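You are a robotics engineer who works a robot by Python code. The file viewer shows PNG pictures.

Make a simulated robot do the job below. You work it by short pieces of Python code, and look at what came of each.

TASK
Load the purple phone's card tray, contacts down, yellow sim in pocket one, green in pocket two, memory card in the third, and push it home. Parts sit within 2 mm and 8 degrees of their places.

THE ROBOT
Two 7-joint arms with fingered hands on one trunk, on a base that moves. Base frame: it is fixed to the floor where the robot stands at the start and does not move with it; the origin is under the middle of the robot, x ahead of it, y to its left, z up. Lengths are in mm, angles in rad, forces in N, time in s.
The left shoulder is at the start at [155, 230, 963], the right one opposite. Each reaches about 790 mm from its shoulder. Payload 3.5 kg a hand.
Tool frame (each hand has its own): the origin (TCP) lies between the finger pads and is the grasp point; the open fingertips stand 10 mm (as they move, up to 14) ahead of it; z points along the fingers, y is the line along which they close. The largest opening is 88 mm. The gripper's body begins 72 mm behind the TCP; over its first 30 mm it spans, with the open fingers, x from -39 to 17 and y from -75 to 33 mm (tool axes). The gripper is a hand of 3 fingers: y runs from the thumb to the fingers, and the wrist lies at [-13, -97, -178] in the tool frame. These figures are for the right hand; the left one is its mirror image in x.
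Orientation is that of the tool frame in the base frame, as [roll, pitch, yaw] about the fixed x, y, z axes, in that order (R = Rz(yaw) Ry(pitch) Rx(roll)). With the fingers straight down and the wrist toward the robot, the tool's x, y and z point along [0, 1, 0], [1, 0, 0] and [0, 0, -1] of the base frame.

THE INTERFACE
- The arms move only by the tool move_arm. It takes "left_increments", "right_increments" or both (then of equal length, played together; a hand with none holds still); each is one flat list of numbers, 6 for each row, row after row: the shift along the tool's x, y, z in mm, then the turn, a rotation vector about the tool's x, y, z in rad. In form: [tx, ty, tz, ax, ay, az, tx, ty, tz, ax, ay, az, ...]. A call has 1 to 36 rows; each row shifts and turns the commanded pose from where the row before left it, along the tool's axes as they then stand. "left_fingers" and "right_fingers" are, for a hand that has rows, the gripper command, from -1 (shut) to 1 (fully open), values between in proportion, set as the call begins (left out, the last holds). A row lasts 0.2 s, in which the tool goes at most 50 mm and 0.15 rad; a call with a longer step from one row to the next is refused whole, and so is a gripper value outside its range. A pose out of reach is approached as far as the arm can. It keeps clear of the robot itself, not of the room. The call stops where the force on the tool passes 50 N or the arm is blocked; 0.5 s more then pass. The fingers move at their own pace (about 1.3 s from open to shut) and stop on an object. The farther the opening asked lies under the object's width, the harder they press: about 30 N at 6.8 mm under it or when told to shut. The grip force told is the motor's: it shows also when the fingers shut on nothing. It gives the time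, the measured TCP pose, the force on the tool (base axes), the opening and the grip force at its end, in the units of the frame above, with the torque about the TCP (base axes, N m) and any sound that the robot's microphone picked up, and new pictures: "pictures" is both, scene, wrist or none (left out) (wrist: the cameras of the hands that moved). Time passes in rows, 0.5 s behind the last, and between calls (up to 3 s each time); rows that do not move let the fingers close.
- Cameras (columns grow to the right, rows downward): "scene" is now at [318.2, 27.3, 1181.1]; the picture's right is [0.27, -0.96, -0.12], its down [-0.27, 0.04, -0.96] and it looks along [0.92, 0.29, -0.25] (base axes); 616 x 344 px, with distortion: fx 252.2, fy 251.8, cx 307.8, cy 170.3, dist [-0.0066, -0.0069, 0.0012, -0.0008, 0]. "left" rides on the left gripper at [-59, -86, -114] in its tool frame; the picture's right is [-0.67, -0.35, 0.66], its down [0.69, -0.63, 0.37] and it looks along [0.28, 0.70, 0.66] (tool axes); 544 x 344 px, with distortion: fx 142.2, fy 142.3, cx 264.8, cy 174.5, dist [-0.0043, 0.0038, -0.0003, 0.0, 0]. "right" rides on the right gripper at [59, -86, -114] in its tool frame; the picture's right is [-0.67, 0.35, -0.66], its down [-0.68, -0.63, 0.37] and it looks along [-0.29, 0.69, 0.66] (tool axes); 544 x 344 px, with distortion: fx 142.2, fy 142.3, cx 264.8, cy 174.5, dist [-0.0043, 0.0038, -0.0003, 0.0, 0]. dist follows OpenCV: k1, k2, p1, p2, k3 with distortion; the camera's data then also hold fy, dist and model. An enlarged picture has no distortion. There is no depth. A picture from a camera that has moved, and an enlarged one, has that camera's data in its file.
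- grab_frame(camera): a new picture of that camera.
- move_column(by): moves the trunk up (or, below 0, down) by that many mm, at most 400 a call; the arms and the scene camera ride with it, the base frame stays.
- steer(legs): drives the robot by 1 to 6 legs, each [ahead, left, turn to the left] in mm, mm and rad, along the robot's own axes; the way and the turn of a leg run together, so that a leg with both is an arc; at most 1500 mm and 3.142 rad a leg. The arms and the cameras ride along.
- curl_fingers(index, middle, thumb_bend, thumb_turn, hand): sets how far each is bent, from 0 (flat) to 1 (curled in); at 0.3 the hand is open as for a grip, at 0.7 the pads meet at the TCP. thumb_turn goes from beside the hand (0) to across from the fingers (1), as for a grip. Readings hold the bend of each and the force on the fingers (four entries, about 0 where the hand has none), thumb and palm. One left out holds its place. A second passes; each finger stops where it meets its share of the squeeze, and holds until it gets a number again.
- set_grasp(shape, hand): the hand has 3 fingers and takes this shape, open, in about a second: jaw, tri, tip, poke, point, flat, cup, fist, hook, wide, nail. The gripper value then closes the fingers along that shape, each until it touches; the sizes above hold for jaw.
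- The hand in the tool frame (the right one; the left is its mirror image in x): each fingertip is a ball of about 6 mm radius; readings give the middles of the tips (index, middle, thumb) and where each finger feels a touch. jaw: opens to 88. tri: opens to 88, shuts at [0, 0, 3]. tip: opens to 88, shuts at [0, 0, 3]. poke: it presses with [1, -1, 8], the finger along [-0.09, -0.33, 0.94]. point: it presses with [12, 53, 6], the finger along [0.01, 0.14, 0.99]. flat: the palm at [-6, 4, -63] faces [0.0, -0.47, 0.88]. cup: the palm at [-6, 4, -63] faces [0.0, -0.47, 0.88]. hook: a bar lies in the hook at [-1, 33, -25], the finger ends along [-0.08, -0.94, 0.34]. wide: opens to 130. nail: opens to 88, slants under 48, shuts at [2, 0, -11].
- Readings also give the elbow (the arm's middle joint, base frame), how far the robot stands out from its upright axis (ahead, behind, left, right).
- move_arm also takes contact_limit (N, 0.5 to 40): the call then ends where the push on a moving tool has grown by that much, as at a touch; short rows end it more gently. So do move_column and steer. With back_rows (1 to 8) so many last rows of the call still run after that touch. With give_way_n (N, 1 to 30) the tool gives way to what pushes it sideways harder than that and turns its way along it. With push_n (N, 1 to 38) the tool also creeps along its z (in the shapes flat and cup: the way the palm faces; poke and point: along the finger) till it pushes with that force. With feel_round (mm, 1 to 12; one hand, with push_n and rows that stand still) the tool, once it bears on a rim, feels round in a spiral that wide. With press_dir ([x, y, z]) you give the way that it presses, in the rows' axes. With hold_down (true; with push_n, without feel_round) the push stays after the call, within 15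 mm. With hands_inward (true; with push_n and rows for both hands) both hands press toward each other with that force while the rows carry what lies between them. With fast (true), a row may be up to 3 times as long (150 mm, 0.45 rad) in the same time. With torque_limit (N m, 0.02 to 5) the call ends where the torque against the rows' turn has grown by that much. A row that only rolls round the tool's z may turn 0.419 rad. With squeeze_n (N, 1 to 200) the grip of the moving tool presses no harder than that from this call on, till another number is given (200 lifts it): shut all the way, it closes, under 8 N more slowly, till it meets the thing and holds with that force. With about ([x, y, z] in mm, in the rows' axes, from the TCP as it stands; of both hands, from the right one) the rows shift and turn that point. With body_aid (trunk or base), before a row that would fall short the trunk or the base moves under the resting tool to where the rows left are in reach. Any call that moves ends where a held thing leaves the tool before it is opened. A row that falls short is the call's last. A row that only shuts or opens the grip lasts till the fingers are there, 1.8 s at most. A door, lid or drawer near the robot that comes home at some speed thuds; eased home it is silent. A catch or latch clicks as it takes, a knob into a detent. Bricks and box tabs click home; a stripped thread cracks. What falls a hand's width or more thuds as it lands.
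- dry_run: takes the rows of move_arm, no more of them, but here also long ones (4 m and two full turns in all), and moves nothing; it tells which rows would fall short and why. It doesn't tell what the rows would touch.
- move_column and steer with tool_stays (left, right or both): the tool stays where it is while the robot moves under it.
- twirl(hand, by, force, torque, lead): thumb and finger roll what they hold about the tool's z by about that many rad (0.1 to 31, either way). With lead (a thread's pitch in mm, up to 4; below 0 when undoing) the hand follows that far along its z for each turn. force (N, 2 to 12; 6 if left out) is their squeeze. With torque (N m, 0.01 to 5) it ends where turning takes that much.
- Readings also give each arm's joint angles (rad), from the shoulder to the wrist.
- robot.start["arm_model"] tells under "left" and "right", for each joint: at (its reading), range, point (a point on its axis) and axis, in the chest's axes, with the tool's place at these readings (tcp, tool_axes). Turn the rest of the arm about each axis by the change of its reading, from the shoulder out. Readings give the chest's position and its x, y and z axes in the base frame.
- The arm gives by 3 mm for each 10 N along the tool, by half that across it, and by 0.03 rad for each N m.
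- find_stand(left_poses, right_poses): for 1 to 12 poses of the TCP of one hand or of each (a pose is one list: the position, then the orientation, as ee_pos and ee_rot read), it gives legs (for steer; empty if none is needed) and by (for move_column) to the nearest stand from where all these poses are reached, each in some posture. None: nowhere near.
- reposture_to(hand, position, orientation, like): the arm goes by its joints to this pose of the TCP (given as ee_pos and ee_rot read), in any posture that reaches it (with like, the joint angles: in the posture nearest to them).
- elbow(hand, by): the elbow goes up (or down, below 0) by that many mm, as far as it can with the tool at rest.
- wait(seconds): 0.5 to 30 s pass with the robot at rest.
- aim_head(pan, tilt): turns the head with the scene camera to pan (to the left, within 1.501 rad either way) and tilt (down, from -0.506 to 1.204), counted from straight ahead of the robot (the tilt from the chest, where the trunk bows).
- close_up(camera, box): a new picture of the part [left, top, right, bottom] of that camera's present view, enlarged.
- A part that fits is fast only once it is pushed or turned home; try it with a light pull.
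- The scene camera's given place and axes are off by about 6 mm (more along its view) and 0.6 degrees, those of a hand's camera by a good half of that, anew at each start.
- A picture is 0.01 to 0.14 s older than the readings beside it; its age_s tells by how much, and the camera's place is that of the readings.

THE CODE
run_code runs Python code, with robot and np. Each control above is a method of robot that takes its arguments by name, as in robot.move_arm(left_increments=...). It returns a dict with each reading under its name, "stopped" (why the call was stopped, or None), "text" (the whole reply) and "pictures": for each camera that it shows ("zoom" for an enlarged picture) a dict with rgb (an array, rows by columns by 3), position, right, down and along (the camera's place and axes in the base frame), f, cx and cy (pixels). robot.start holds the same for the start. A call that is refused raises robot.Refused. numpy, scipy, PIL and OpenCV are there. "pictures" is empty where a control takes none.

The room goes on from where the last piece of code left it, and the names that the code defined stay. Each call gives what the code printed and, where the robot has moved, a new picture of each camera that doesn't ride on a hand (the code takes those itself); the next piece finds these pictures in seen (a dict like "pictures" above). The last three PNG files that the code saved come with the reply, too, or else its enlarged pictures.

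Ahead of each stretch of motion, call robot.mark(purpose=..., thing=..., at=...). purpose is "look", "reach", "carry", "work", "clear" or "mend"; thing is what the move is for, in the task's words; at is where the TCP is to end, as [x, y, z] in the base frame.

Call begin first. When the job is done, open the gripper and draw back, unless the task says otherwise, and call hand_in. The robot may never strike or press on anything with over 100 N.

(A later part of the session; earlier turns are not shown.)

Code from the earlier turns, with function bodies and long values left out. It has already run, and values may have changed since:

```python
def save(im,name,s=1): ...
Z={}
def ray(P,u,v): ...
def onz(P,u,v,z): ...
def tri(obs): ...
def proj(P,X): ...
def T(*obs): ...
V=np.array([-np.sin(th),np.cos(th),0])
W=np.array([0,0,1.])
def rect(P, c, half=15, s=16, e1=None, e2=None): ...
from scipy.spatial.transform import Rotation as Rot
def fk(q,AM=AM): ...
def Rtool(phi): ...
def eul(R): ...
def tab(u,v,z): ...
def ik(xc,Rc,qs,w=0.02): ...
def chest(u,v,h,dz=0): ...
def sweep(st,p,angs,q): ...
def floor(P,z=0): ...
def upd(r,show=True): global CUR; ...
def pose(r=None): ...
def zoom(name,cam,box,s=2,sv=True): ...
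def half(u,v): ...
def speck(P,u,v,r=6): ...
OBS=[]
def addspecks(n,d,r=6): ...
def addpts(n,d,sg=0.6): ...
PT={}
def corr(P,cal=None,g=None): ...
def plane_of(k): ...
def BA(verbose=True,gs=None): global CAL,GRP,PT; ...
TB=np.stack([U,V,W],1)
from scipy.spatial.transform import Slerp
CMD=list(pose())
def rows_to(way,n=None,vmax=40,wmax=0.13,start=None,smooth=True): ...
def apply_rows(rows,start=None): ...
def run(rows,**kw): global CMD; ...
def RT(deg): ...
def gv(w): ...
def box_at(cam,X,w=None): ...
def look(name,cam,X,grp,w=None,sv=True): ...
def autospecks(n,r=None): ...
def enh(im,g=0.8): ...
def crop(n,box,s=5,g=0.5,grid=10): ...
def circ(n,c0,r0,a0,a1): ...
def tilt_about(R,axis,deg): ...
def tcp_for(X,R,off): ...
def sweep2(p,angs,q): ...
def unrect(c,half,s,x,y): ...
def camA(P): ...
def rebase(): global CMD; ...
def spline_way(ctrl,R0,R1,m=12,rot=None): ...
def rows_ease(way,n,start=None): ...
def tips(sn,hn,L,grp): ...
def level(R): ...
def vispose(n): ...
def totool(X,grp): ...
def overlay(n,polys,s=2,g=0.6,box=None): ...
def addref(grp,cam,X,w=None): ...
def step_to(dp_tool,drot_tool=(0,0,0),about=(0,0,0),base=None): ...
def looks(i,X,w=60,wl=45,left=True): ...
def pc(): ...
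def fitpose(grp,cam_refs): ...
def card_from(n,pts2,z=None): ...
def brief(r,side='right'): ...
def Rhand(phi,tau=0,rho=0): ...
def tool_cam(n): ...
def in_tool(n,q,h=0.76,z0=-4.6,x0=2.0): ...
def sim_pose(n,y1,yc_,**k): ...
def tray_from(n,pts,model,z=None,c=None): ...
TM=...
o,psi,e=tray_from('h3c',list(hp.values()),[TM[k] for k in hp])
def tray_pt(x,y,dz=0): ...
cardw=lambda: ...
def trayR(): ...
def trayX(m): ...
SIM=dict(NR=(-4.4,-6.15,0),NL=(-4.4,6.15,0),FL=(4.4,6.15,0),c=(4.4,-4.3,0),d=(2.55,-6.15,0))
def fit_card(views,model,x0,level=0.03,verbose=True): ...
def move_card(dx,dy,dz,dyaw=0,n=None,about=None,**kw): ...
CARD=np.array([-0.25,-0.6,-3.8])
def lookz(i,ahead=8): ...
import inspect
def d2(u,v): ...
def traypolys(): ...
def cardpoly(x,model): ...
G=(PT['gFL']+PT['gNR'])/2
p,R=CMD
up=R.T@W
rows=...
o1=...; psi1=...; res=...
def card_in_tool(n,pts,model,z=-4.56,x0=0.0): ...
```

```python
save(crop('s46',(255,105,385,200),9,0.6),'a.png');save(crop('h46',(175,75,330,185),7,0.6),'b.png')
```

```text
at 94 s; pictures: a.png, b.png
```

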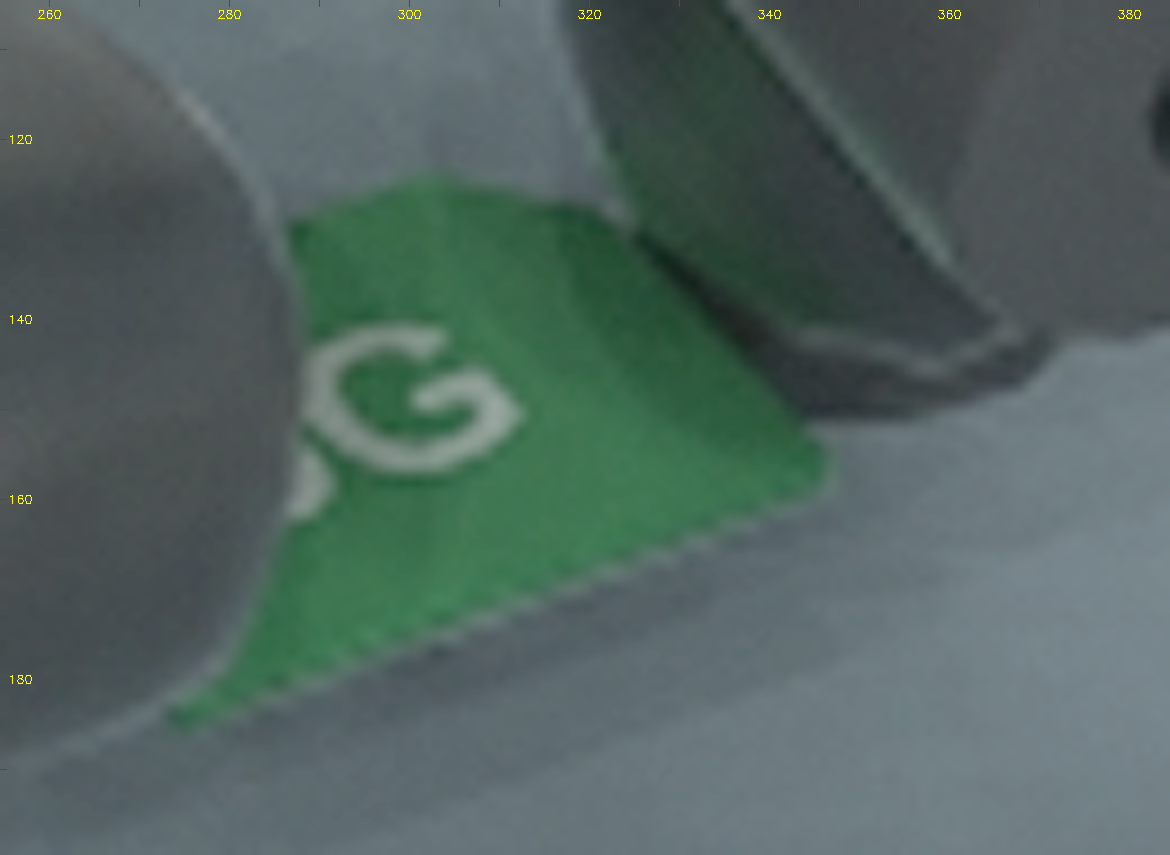

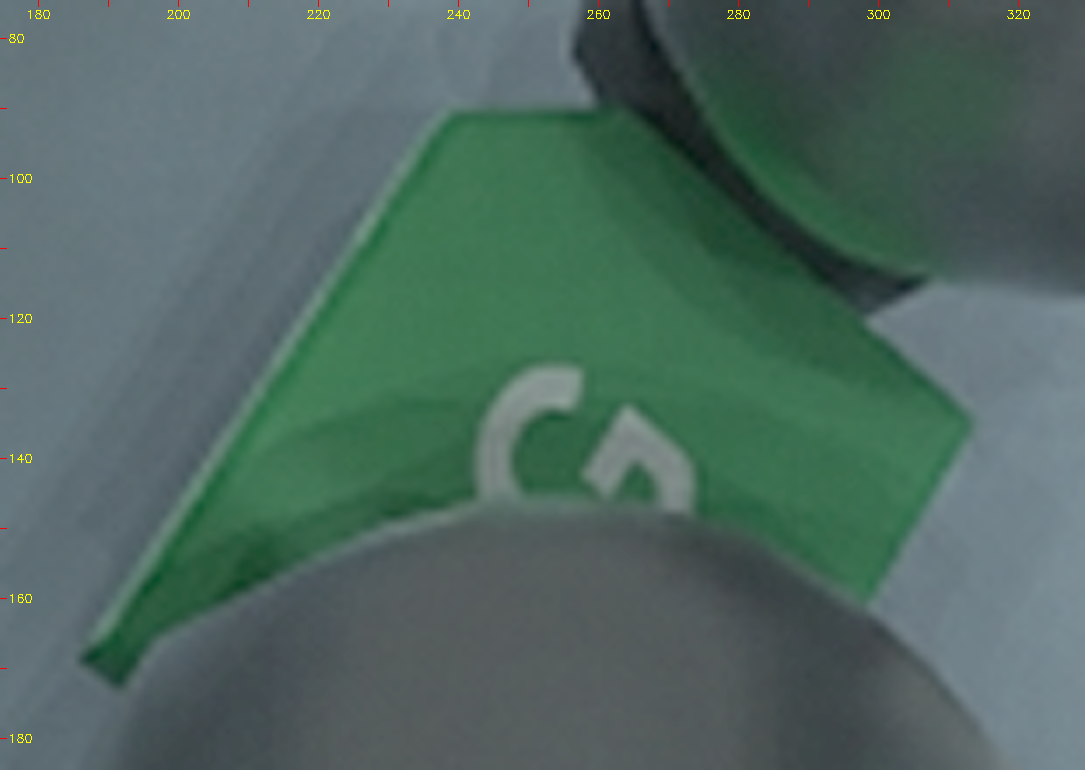

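```python
o,psi=(o+o1)/2+ (o1-o)*0.3,-29.2
addref('S46','scene',PT['spE'],w=50);addref('S46','scene',PT['spC'],w=50);addref('R46','right',PT['spA'],w=60)
x0=(cardw()-tray_pt(0,0))@trayR()
def fit_free(views,model,x0,yaw0):
    # like fit_card but with a start yaw
    global psi
    return fit_card(views,model,x0,level=0.1)
x=fit_card({'h46':({}, {'FL':d2(191,165),'c':d2(239.5,91),'d':d2(264,90.3),'NR':d2(313.5,135),('NR','NL'):d2(298.5,160.5)}),'s46':({}, {'NR':d2(346.7,154.5),'c':d2(303,124),'d':d2(321.5,128),('NR','NL'):d2(277,182.3),('c','FL'):d2(287,129.7)})},SIM,x0,level=0.1)
def card_tool(x,n):
    pv,Rv=vispose(n);c=tray_pt(0,0)+trayR()@x[:3];Rc=trayR()@Rot.from_rotvec(x[3:6]).as_matrix()
    return (c-pv)@Rv,Rv.T@Rc
cT,RcT=card_tool(x,'h46');print(cT.round(2))
Rplace=trayR()@RcT.T
print('needed hand vs nominal (deg, tray axes)',np.degrees(Rot.from_matrix(Rplace@Rhand(psi-90,0.4,8.65).T).as_rotvec()@trayR()).round(1))
save(overlay('s46',[cardpoly(x,SIM)],9,box=(255,105,385,200)),'a.png');save(overlay('h46',[cardpoly(x,SIM)],7,box=(175,75,330,185)),'b.png')
```

```text
ref194 [('spC', np.float64(0.9), np.float64(0.4)), ('spE', np.float64(0.8), np.float64(0.8))]
ref195 [('spC', np.float64(1.1), np.float64(1.1)), ('spE', np.float64(1.4), np.float64(1.3))]
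ref196 [('spA', np.float64(8.1), np.float64(2.0))]
card in tray [ 92.8  -26.24  11.05] deg [-2.1 -1.1 21.2] sd [0.22 0.17 0.27] [0.4 0.5 0.2]
{('h46', 'card', 'FL'): [-1.0, 1.5], ('h46', 'card', 'c'): [1.4, -1.9], ('h46', 'card', 'd'): [-3.2, -1.3], ('h46', 'card', 'NR'): [1.3, 0.8], ('h46', 'card', ('NR', 'NL')): [1.5], ('s46', 'card', 'NR'): [1.8, 3.0], ('s46', 'card', 'c'): [0.4, -0.3], ('s46', 'card', 'd'): [-1.1, -0.8], ('s46', 'card', ('NR', 'NL')): [-1.5], ('s46', 'card', ('c', 'FL')): [-0.3]}
[ 1.66 -0.39 -4.03]
needed hand vs nominal (deg, tray axes) [1.6 0.8 4.4]
at 94 s; pictures: a.png, b.png
```

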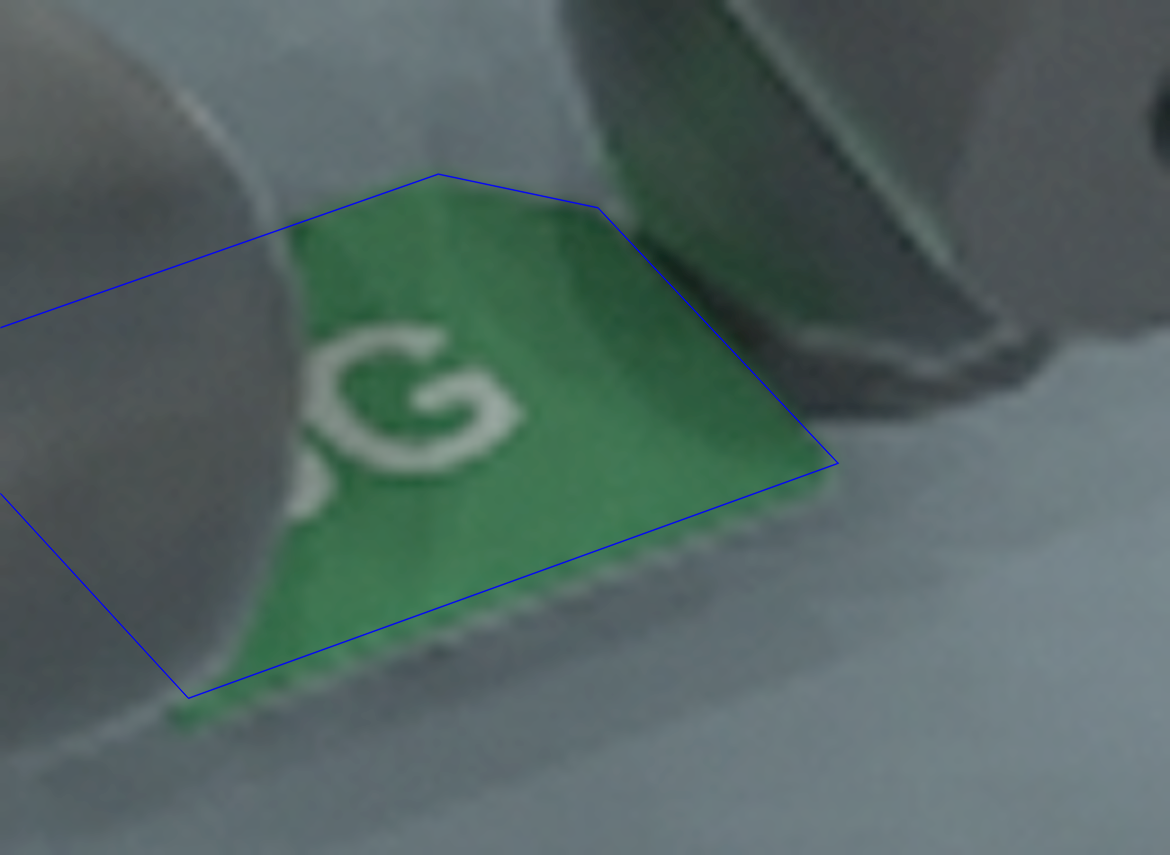

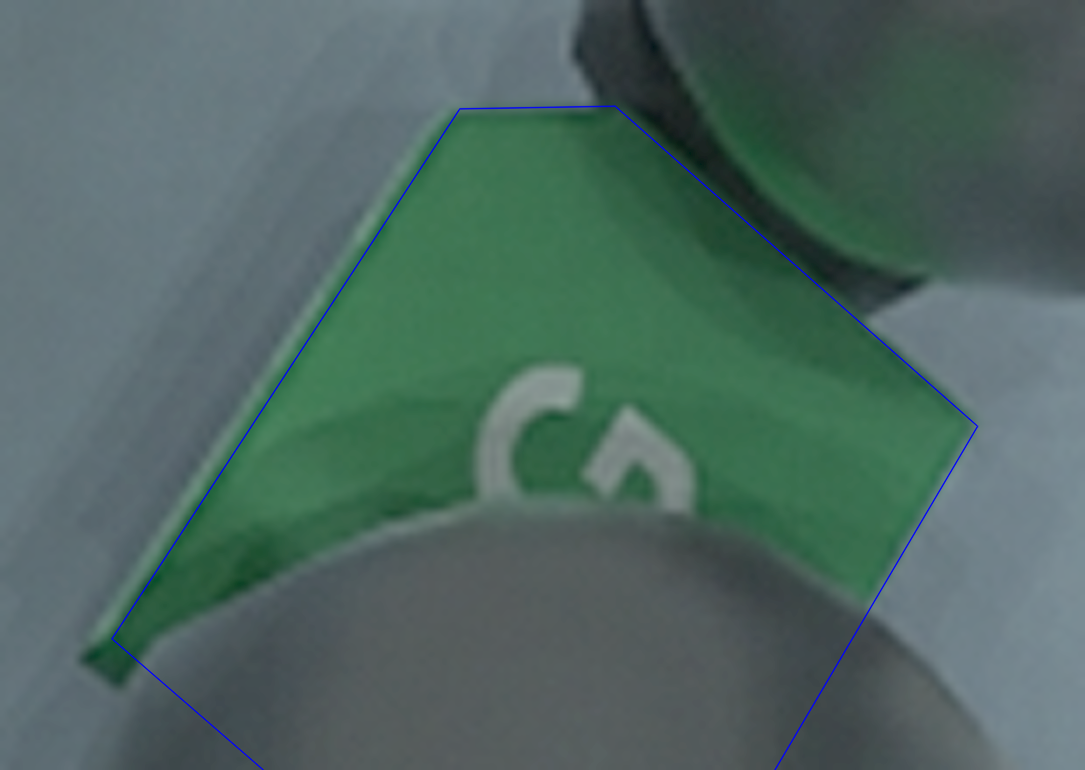

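```python
CARD=cT+np.array([0,0,0.0])   # top centre of the held card
Rn=Rhand(psi-90,0.4,8.65);Rplace=Rot.from_rotvec(trayR()@np.radians([1.0,0.3,4.2])).as_matrix()@Rn
end=tcp_for(tray_pt(16.8,0,6.0),Rplace,CARD)
rebase();p0,R0=CMD
ctrl=[p0,p0+W*8+(end-p0)*np.array([.1,.1,0]),end+W*18-(end-p0)*np.array([.15,.15,0]),end+W*12,end]
way=spline_way(ctrl,R0,Rplace,m=16,rot=lambda t:Slerp([0,1],Rot.from_matrix([R0,Rplace]))(np.clip(t/0.8,0,1)).as_matrix())
rows=rows_ease(way,12)
print(np.array([(w[0]@TB).round(1) for w in way])[1::2])
robot.mark(purpose='carry',thing='green sim',at=[float(a) for a in end-W*5.5])
r=run(rows)
lookz(47,ahead=2)
```

```text
rows 12 max step 14.1 0.052
[[ 832.8 -212.7  832.5]
 [ 824.  -202.4  835.7]
 [ 813.8 -190.6  837.8]
 [ 804.1 -179.2  838.6]
 [ 796.  -169.8  837.7]
 [ 790.3 -163.2  835.3]
 [ 787.2 -159.5  831.3]
 [ 786.3 -158.5  825.9]]
t 96.7 stopped None
ee_pos [797.8, 85.7, 825.7]; ee_rot [-3.13, -0.145, -0.128]; wrist_force [0.4, 0.0, -0.2]; width 7.0; grip_force 3.0; finger forces [2.2, 0.0, 0.0, 0.1, 2.2, 0.0]; fingertips [[2.2, 9.9, -10.2], [-6.6, -2.4, -45.5], [1.3, -10.6, -11.0]]; touch [[-0.7, 5.8, -4.4], None, [-1.6, -6.7, -5.1]]; bend [0.73, 0.97, 0.5, 1.0]; joint angles [2.365, 1.105, -1.791, 2.066, -2.272, 2.382, -0.866]
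meas-cmd (tab) [ 0.11 -0.89 -0.24] rot mrad [0.2 1.5 3.3] TCP tab [ 786.4 -159.4  825.7]
at 97 s; pictures: scene, a1.png, a2.png
```

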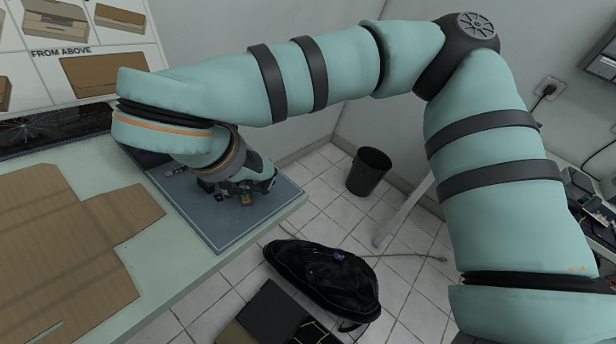

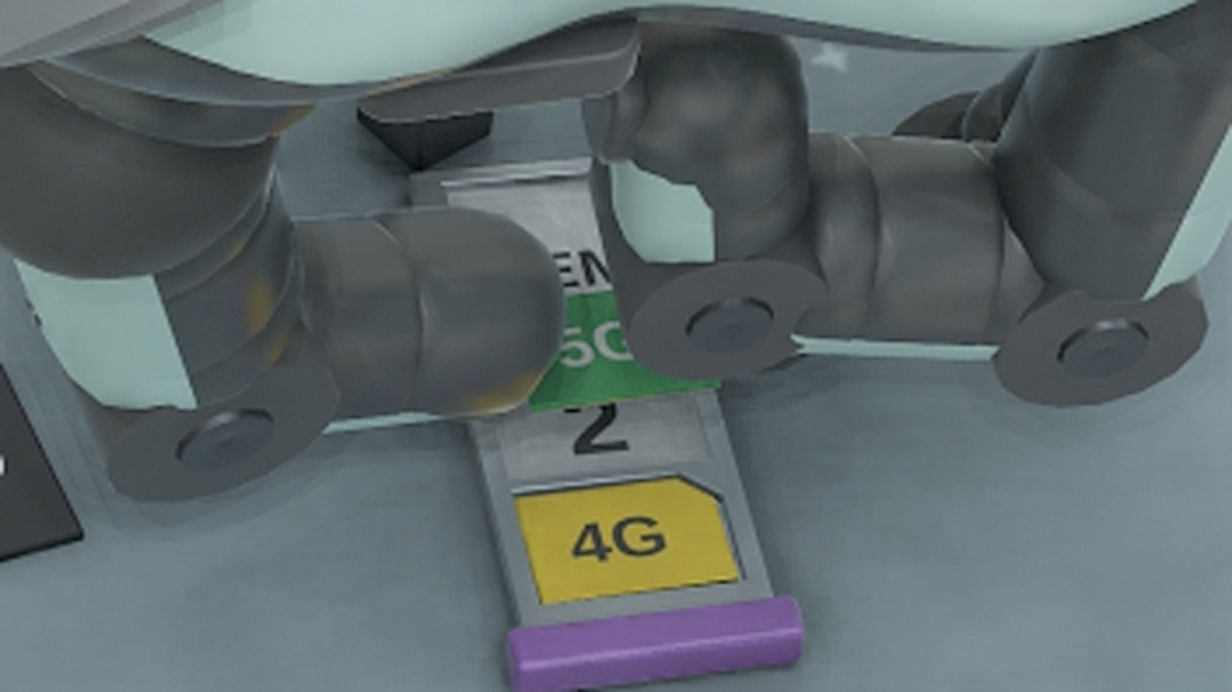

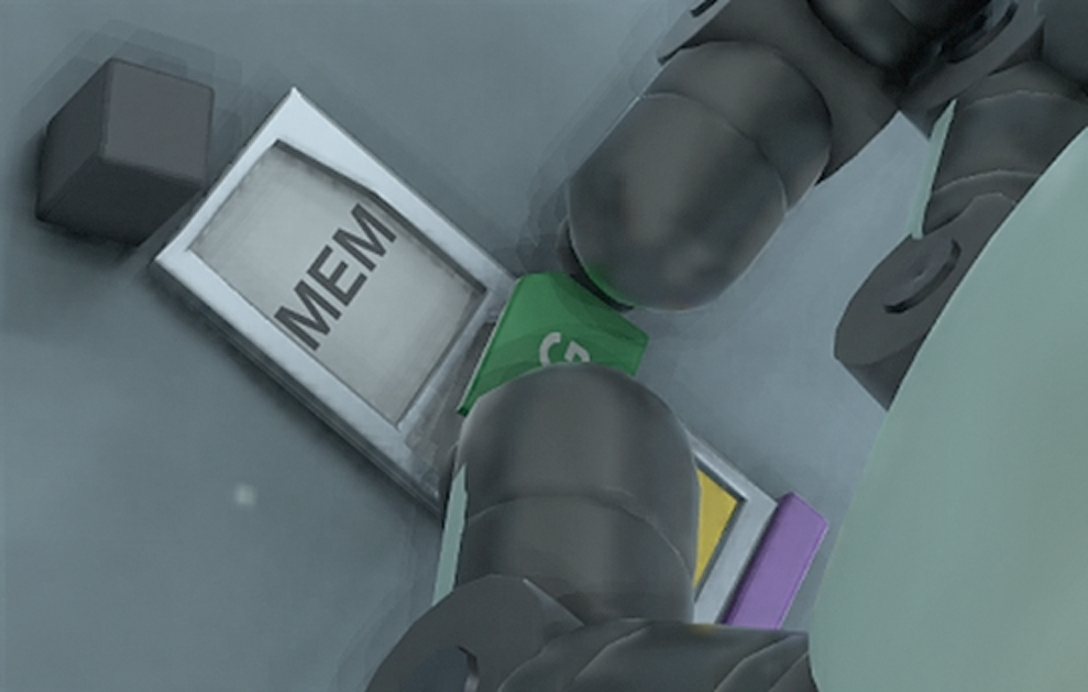

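```python
save(crop('s47z',(225,130,415,320),6,0.6),'a.png');save(crop('h47z',(185,115,385,270),6,0.6),'b.png')
```

```text
at 97 s; pictures: a.png, b.png
```

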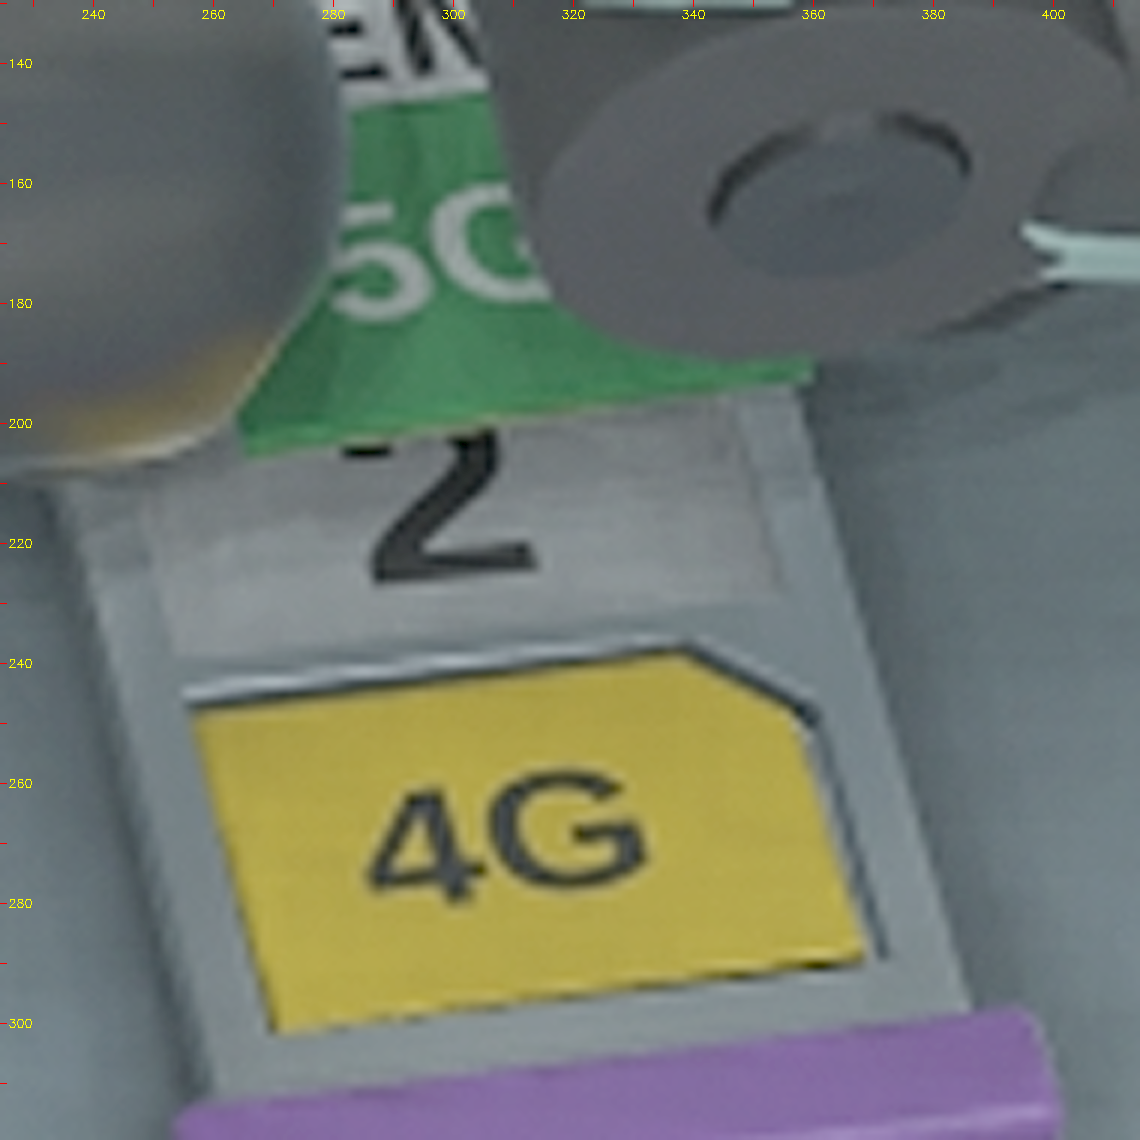

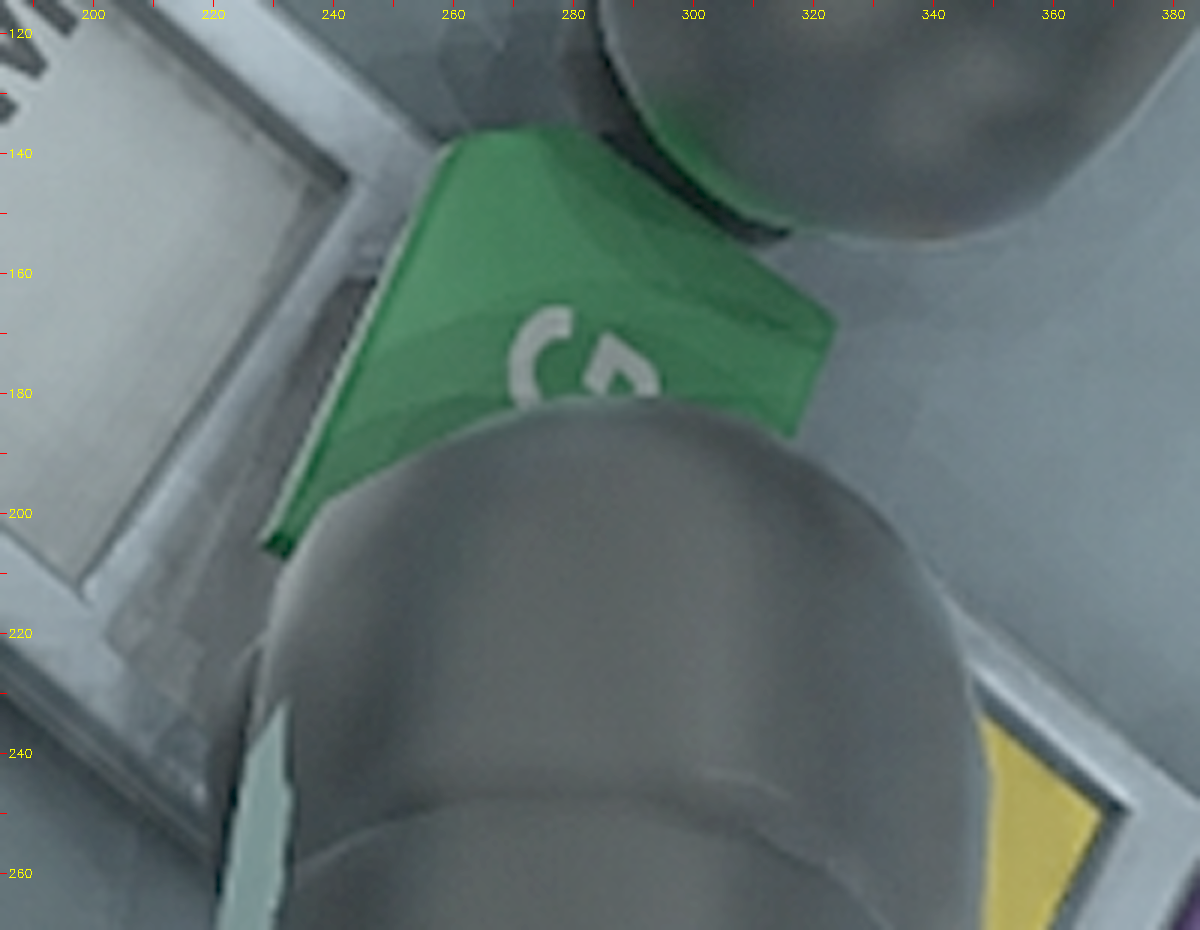

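```python
autospecks('h47z');autospecks('s47z')
x=fit_card({'h47z':({'FR':(294,88),'FL':(153,260),'MFR':(277,140),'MFL':(187,251),'MNR':d2(243.5,144.5),'MNL':d2(197.5,214),'b1NR':d2(373,249.5)},{'FL':d2(231.5,202.5),'c':d2(261,136.7),'d':d2(280,135.5),'NR':d2(324,167.5),('NR','NL'):d2(317,187)}),
 's47z':({'b1NL':d2(269.7,302.5),'b1NR':d2(372.5,289.5),'b1FL':d2(255,243.5),'b2NR':d2(355.5,229),'b2NL':d2(254,239),'MFL':(441,181),'FL':(410,174)},{'NL':d2(264.5,202),'NR':d2(360,190),('c','FL'):d2(294,146)})},SIM,[16.8,0,6],level=0.3)
for k,q in SIM.items(): print(k,(x[:3]+Rot.from_rotvec(x[3:6]).as_matrix()@np.array(q,float)).round(2))
print(card_tool(x,'h47z')[0])
save(overlay('s47z',traypolys()+[cardpoly(x,SIM)],6,box=(225,130,415,320)),'a.png');save(overlay('h47z',traypolys()+[cardpoly(x,SIM)],6,box=(185,115,385,270)),'b.png')
```

```text
h47z [('spC', np.float64(0.2), np.float64(-0.5)), ('spD', np.float64(-7.3), np.float64(-0.5))]
Traceback (most recent call last):
  File "code104", line 1, in <module>
    autospecks('h47z');autospecks('s47z')
                       ~~~~~~~~~~^^^^^^^^
  File "code17", line 11, in autospecks
    ring=np.concatenate([w[0],w[-1],w[:,0],w[:,-1]])
                         ~^^^
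IndexError: index 0 is out of bounds for axis 0 with size 0
at 97 s; pictures: none, as the robot has not moved
```

```python
OBS[:]=[q for q in OBS if not(q[0]=='h47z' and q[1]=='spD')]
def autospecks(n,r=None,skip=('spD',)):
    Q=corr(Z[n]);got=[]
    for k in [k for k in PT if k.startswith('sp') and k not in skip]:
        if any(o_[0]==n and o_[1]==k for o_ in OBS): continue
        u,v=proj(Q,PT[k]);sc=Q['f']/((PT[k]-Q['position'])@Q['along'])
        if sc<=0: continue
        rr=int(max(5,sc*2.6)) if r is None else r
        try: s=speck(Q,u,v,rr)
        except Exception: s=None
        if s is None: continue
        i,j=int(round(s[1])),int(round(s[0]))
        if i-rr<0 or j-rr<0 or i+rr>=Q['rgb'].shape[0] or j+rr>=Q['rgb'].shape[1]: continue
        w=Q['rgb'][i-rr:i+rr+1,j-rr:j+rr+1].astype(float)
        ring=np.concatenate([w[0],w[-1],w[:,0],w[:,-1]])
        if ring.mean(1).std()>5: continue
        if np.hypot(s[0]-u,s[1]-v)>2.2*sc: continue
        OBS.append((n,k,s[0],s[1],0.25));got.append((k,round(float(s[0]-u),1),round(float(s[1]-v),1)))
    print(n,got)
autospecks('s47z')
x=fit_card({'h47z':({'FR':(294,88),'FL':(153,260),'MFR':(277,140),'MFL':(187,251),'MNR':d2(243.5,144.5),'MNL':d2(197.5,214),'b1NR':d2(373,249.5)},{'FL':d2(231.5,202.5),'c':d2(261,136.7),'d':d2(280,135.5),'NR':d2(324,167.5),('NR','NL'):d2(317,187)}),
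 's47z':({'b1NL':d2(269.7,302.5),'b1NR':d2(372.5,289.5),'b1FL':d2(255,243.5),'b2NR':d2(355.5,229),'b2NL':d2(254,239),'MFL':(441,181),'FL':(410,174)},{'NL':d2(264.5,202),'NR':d2(360,190),('c','FL'):d2(294,146)})},SIM,[16.8,0,6],level=0.3)
for k,q in SIM.items(): print(k,(x[:3]+Rot.from_rotvec(x[3:6]).as_matrix()@np.array(q,float)).round(2))
print(card_tool(x,'h47z')[0])
save(overlay('s47z',traypolys()+[cardpoly(x,SIM)],6,box=(225,130,415,320)),'a.png');save(overlay('h47z',traypolys()+[cardpoly(x,SIM)],6,box=(185,115,385,270)),'b.png')
```

```text
s47z []
card in tray [17.74 -0.28  5.95] deg [4.1 0.  5.5] sd [0.04 0.05 0.07] [0.4 0.5 0.2]
{('h47z', 'FR'): [-0.7, -1.0], ('h47z', 'FL'): [1.2, -0.3], ('h47z', 'MFR'): [-0.8, -2.2], ('h47z', 'MFL'): [0.5, -1.7], ('h47z', 'MNR'): [0.9, 0.5], ('h47z', 'MNL'): [1.7, -0.9], ('h47z', 'b1NR'): [-1.9, 0.9], ('h47z', 'card', 'FL'): [-1.0, 0.4], ('h47z', 'card', 'c'): [1.5, 0.2], ('h47z', 'card', 'd'): [-1.9, -1.2], ('h47z', 'card', 'NR'): [0.8, 2.4], ('h47z', 'card', ('NR', 'NL')): [-0.0], ('s47z', 'b1NL'): [-2.0, -0.2], ('s47z', 'b1NR'): [0.1, 1.4], ('s47z', 'b1FL'): [-1.3, 2.0], ('s47z', 'b2NR'): [-0.0, -0.7], ('s47z', 'b2NL'): [-1.7, 1.5], ('s47z', 'MFL'): [1.9, 0.5], ('s47z', 'FL'): [-0.1, -1.8], ('s47z', 'card', 'NL'): [2.2, -0.1], ('s47z', 'card', 'NR'): [-0.5, -0.6], ('s47z', 'card', ('c', 'FL')): [-0.7]}
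NR [13.95 -6.81  5.5 ]
NL [12.78  5.4   6.38]
FL [21.53  6.24  6.4 ]
c [22.54 -4.13  5.65]
d [20.87 -6.14  5.52]
[ 1.17958602 -0.42817237 -3.81296033]
at 97 s; pictures: a.png, b.png
```

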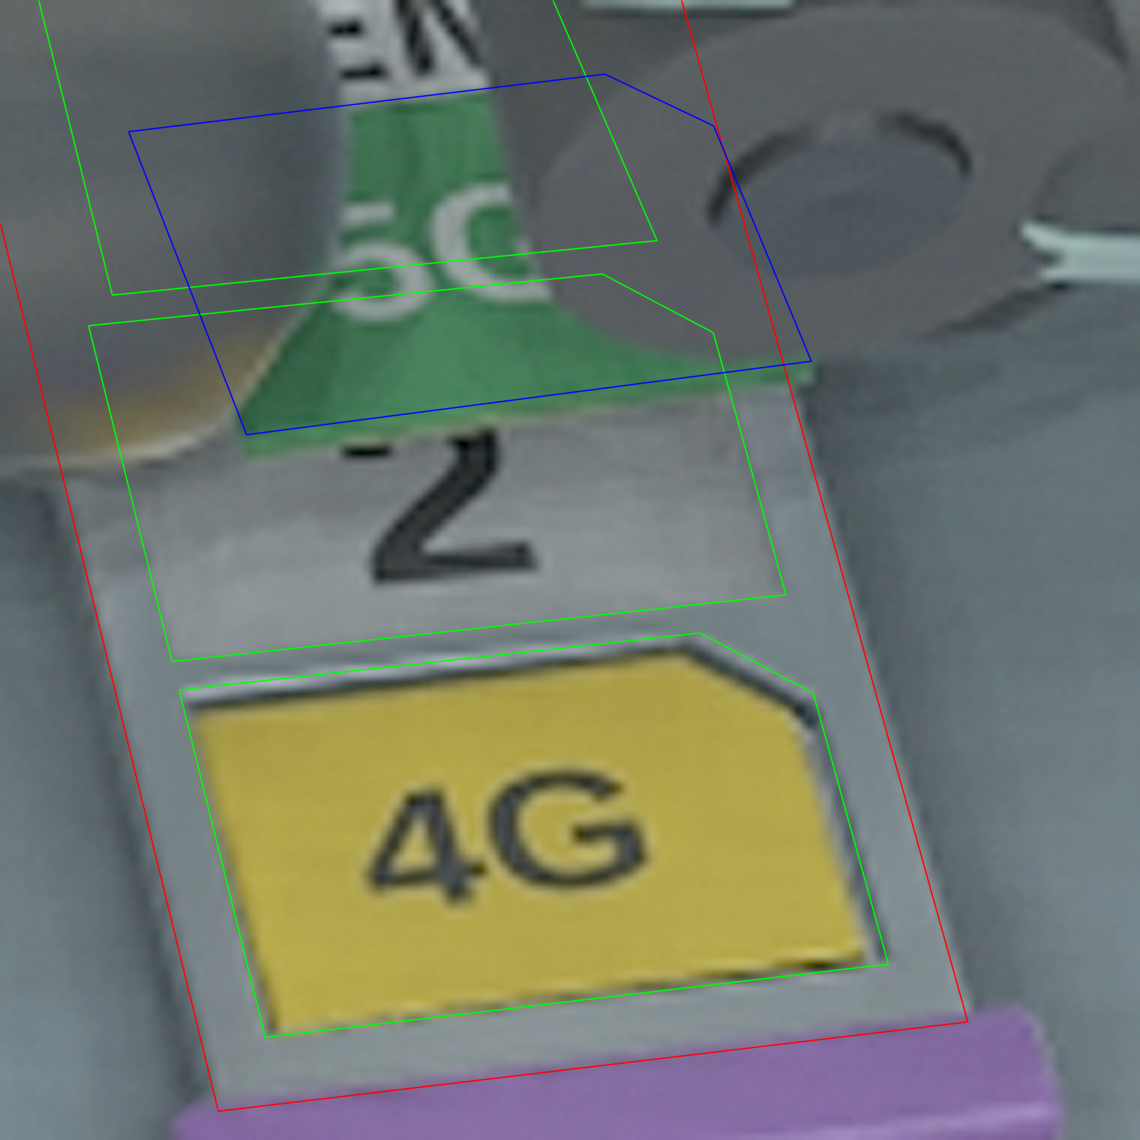

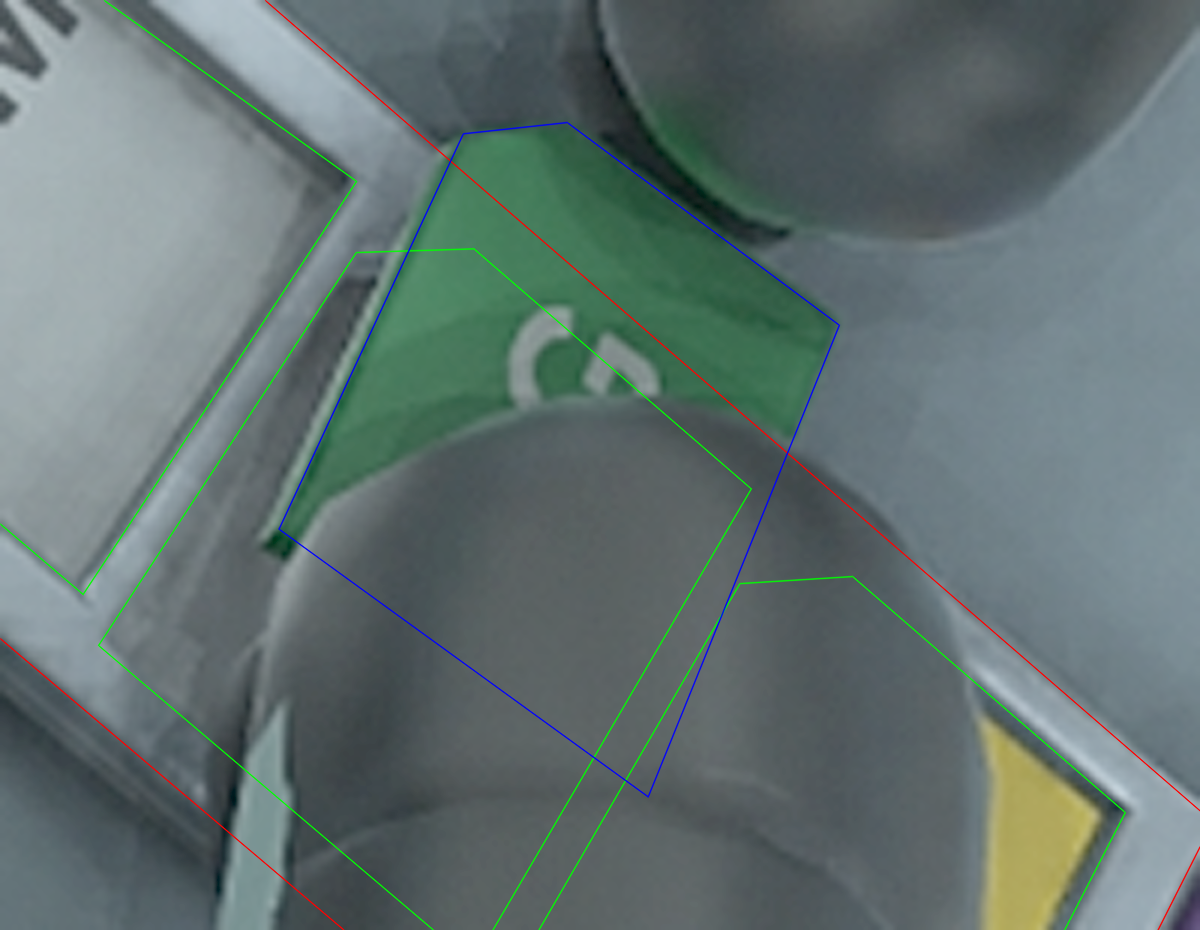

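```python
CARD=card_tool(x,'h47z')[0]
def move_card2(d,rot_deg,n,**kw):
    rebase();p,R=CMD;TR=trayR();c=p+R@CARD;Rw=Rot.from_rotvec(TR@np.radians(rot_deg)).as_matrix()
    end=c+TR@np.array(d,float)+Rw@(p-c)
    return run(rows_ease([(end,Rw@R)],n) if n>2 else rows_to([(end,Rw@R)],n=n),**kw)
r=move_card2([-0.95,0.35,-4.0],[-1.3,0,-5.2],4)
lookz(48,ahead=2)
save(crop('s48z',(225,110,415,300),6,0.6),'a.png');save(crop('h48z',(185,105,385,260),6,0.6),'b.png');save(enh(Z['h48z']['rgb'],0.7),'c.png',2)
```

```text
rows 4 max step 1.7 0.039
t 97.8 stopped None
ee_pos [797.4, 86.4, 821.0]; ee_rot [3.131, -0.151, -0.212]; wrist_force [0.4, 0.3, 0.6]; width 6.9; grip_force 2.5; finger forces [2.3, 0.1, 0.1, 0.0, 2.3, 0.0]; fingertips [[2.2, 9.9, -10.2], [-6.6, -2.4, -45.5], [1.3, -10.6, -11.0]]; touch [[-1.1, 5.2, -5.8], None, [-2.6, -6.6, -5.4]]; bend [0.73, 0.97, 0.5, 1.0]; joint angles [2.349, 1.073, -1.798, 2.032, -2.26, 2.421, -0.812]
meas-cmd (tab) [ 0.61  0.   -0.73] rot mrad [-1.4 -7.   3.2] TCP tab [ 786.23 -158.61  821.  ]
at 98 s; pictures: scene, a.png, b.png, c.png
```

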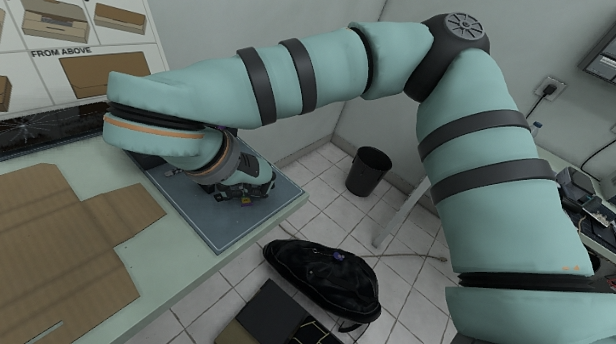

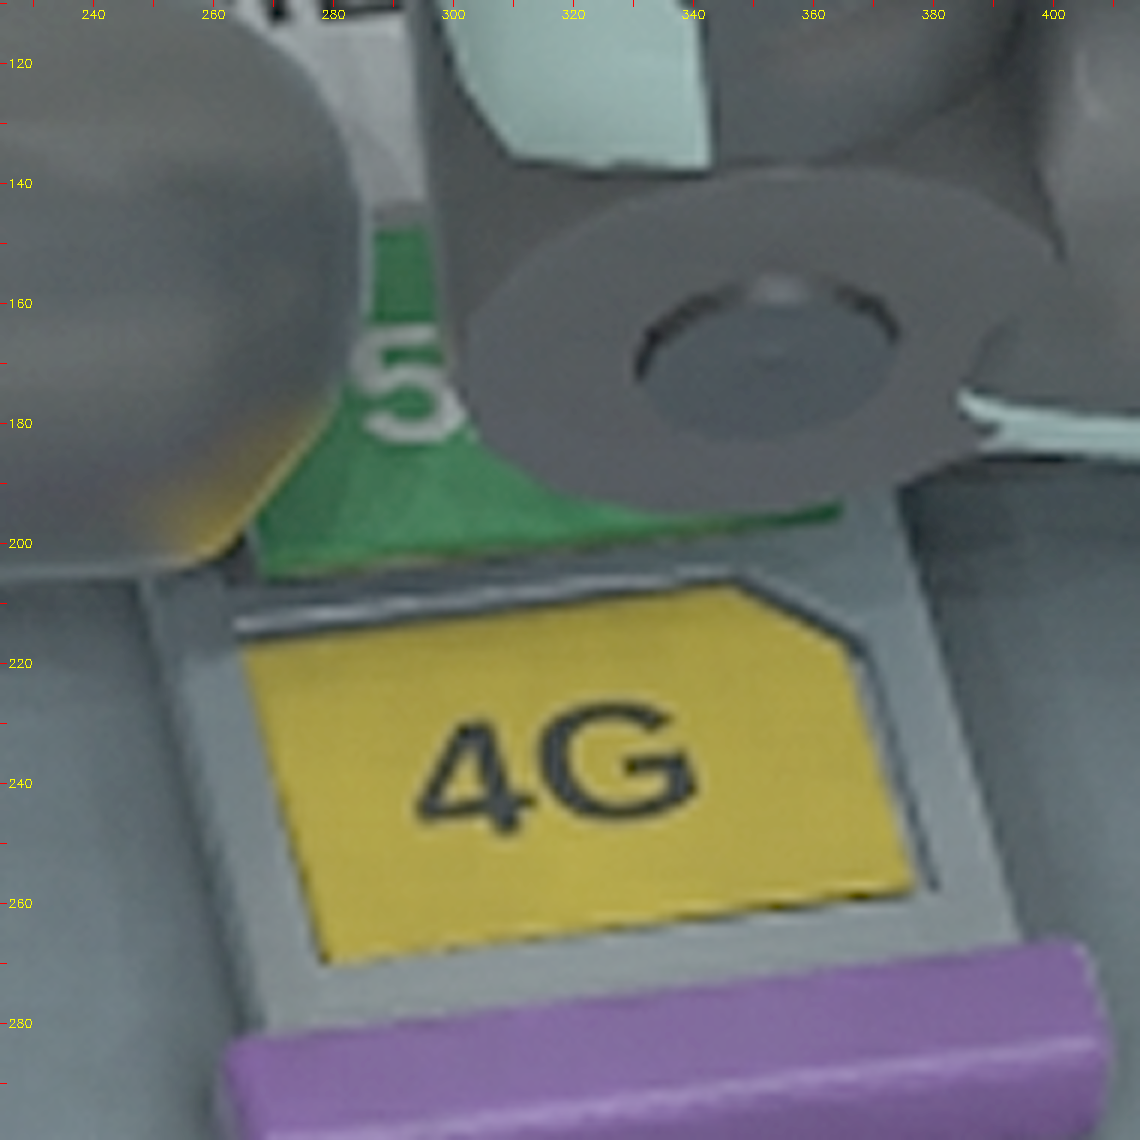

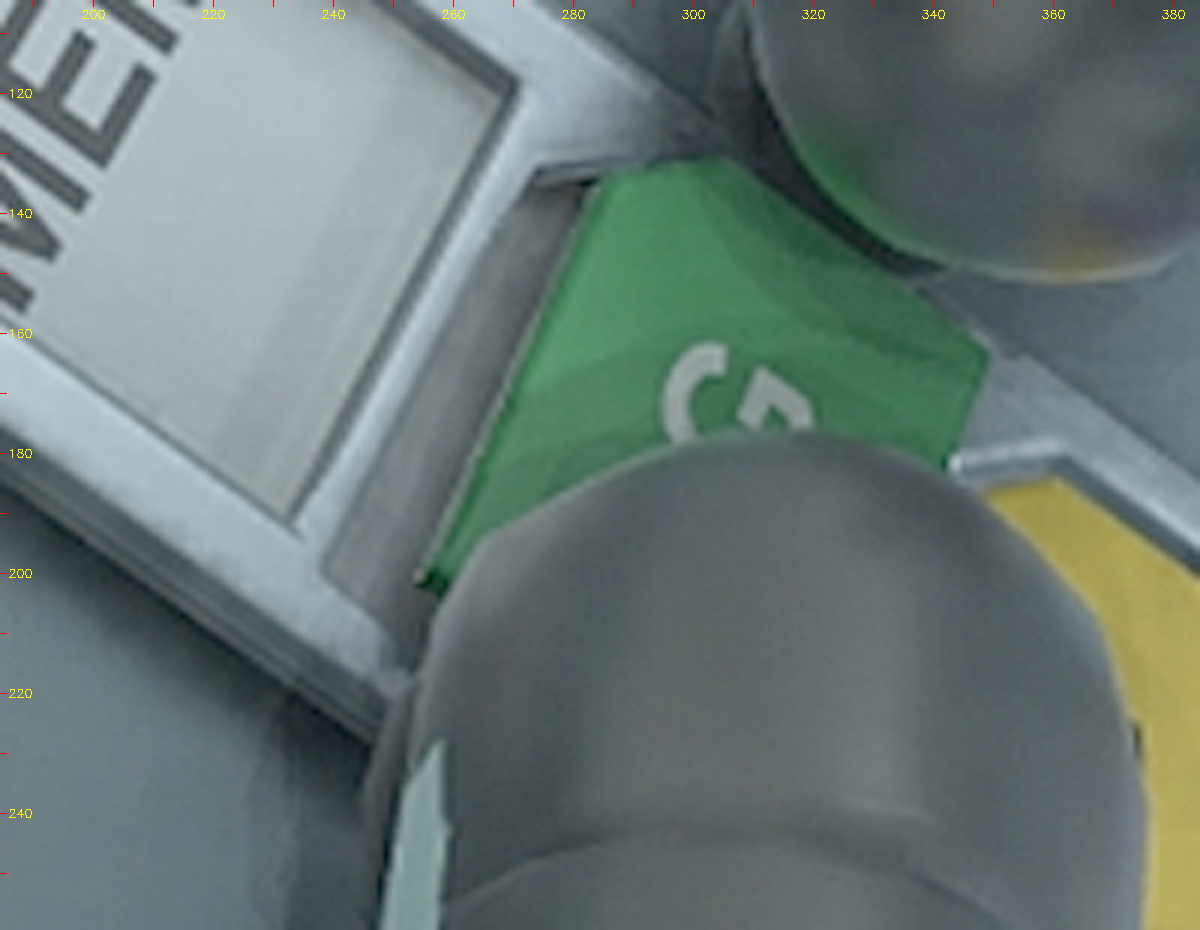

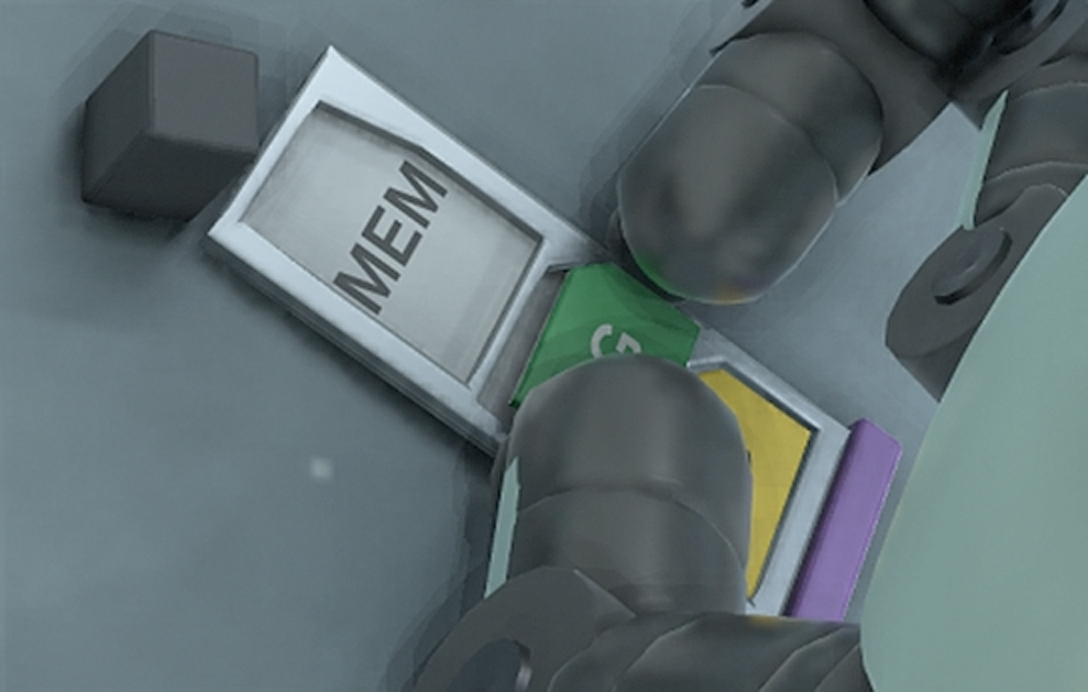

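```python
autospecks('h48z');autospecks('s48z')
x=fit_card({'h48z':({'FR':(331,46),'FL':(207,236),'MFR':(318,101),'MFL':(240,224),'MNR':d2(271.5,118),'MNL':d2(232.5,192.5),'b1NR':(819,430),'b2FL':d2(237.5,199.5)},{'FL':d2(257.5,198.5),'c':d2(286,133.5),'d':d2(304,130.7),'NR':d2(349.5,163),('NR','NL'):d2(342.5,182)}),
 's48z':({'b1NL':d2(277.5,270.7),'b1NR':d2(381,258),'b1FL':d2(263.5,212.5),'b2NL':d2(262,207.5)},{'NL':d2(268,202.7),'NR':d2(364.5,193),('c','FL'):d2(291,147.3)})},SIM,[16.8,0,2],level=0.3)
for k,q in SIM.items(): print(k,(x[:3]+Rot.from_rotvec(x[3:6]).as_matrix()@np.array(q,float)).round(2))
print(card_tool(x,'h48z')[0])
save(overlay('s48z',traypolys()+[cardpoly(x,SIM)],6,box=(225,110,415,300)),'a.png');save(overlay('h48z',traypolys()+[cardpoly(x,SIM)],6,box=(185,105,385,260)),'b.png')
```

```text
h48z [('spC', 14.2, -1.6)]
s48z []
card in tray [16.07 -0.14  1.55] deg [ 2.8 -0.5  1.3] sd [0.04 0.05 0.07] [0.4 0.5 0.3]
{('h48z', 'FR'): [-1.1, -0.1], ('h48z', 'FL'): [1.1, -1.7], ('h48z', 'MFR'): [-0.1, -1.6], ('h48z', 'MFL'): [0.5, -3.1], ('h48z', 'MNR'): [0.8, 0.9], ('h48z', 'MNL'): [2.3, -0.3], ('h48z', 'b1NR'): [-2.4, -1.3], ('h48z', 'b2FL'): [-0.9, 2.6], ('h48z', 'card', 'FL'): [-0.8, 1.9], ('h48z', 'card', 'c'): [1.3, -1.2], ('h48z', 'card', 'd'): [-0.3, -0.0], ('h48z', 'card', 'NR'): [-0.3, 1.3], ('h48z', 'card', ('NR', 'NL')): [-0.4], ('s48z', 'b1NL'): [-0.9, 0.0], ('s48z', 'b1NR'): [-0.0, 1.2], ('s48z', 'b1FL'): [-1.5, 0.5], ('s48z', 'b2NL'): [-0.8, 1.0], ('s48z', 'card', 'NL'): [1.3, -1.3], ('s48z', 'card', 'NR'): [0.4, 0.2], ('s48z', 'card', ('c', 'FL')): [-0.3]}
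NR [11.82 -6.38  1.2 ]
NL [11.53  5.9   1.81]
FL [20.33  6.1   1.9 ]
c [20.57 -4.33  1.38]
d [18.76 -6.22  1.27]
[ 0.96202184 -0.12713437 -3.39026672]
at 98 s; pictures: a.png, b.png
```

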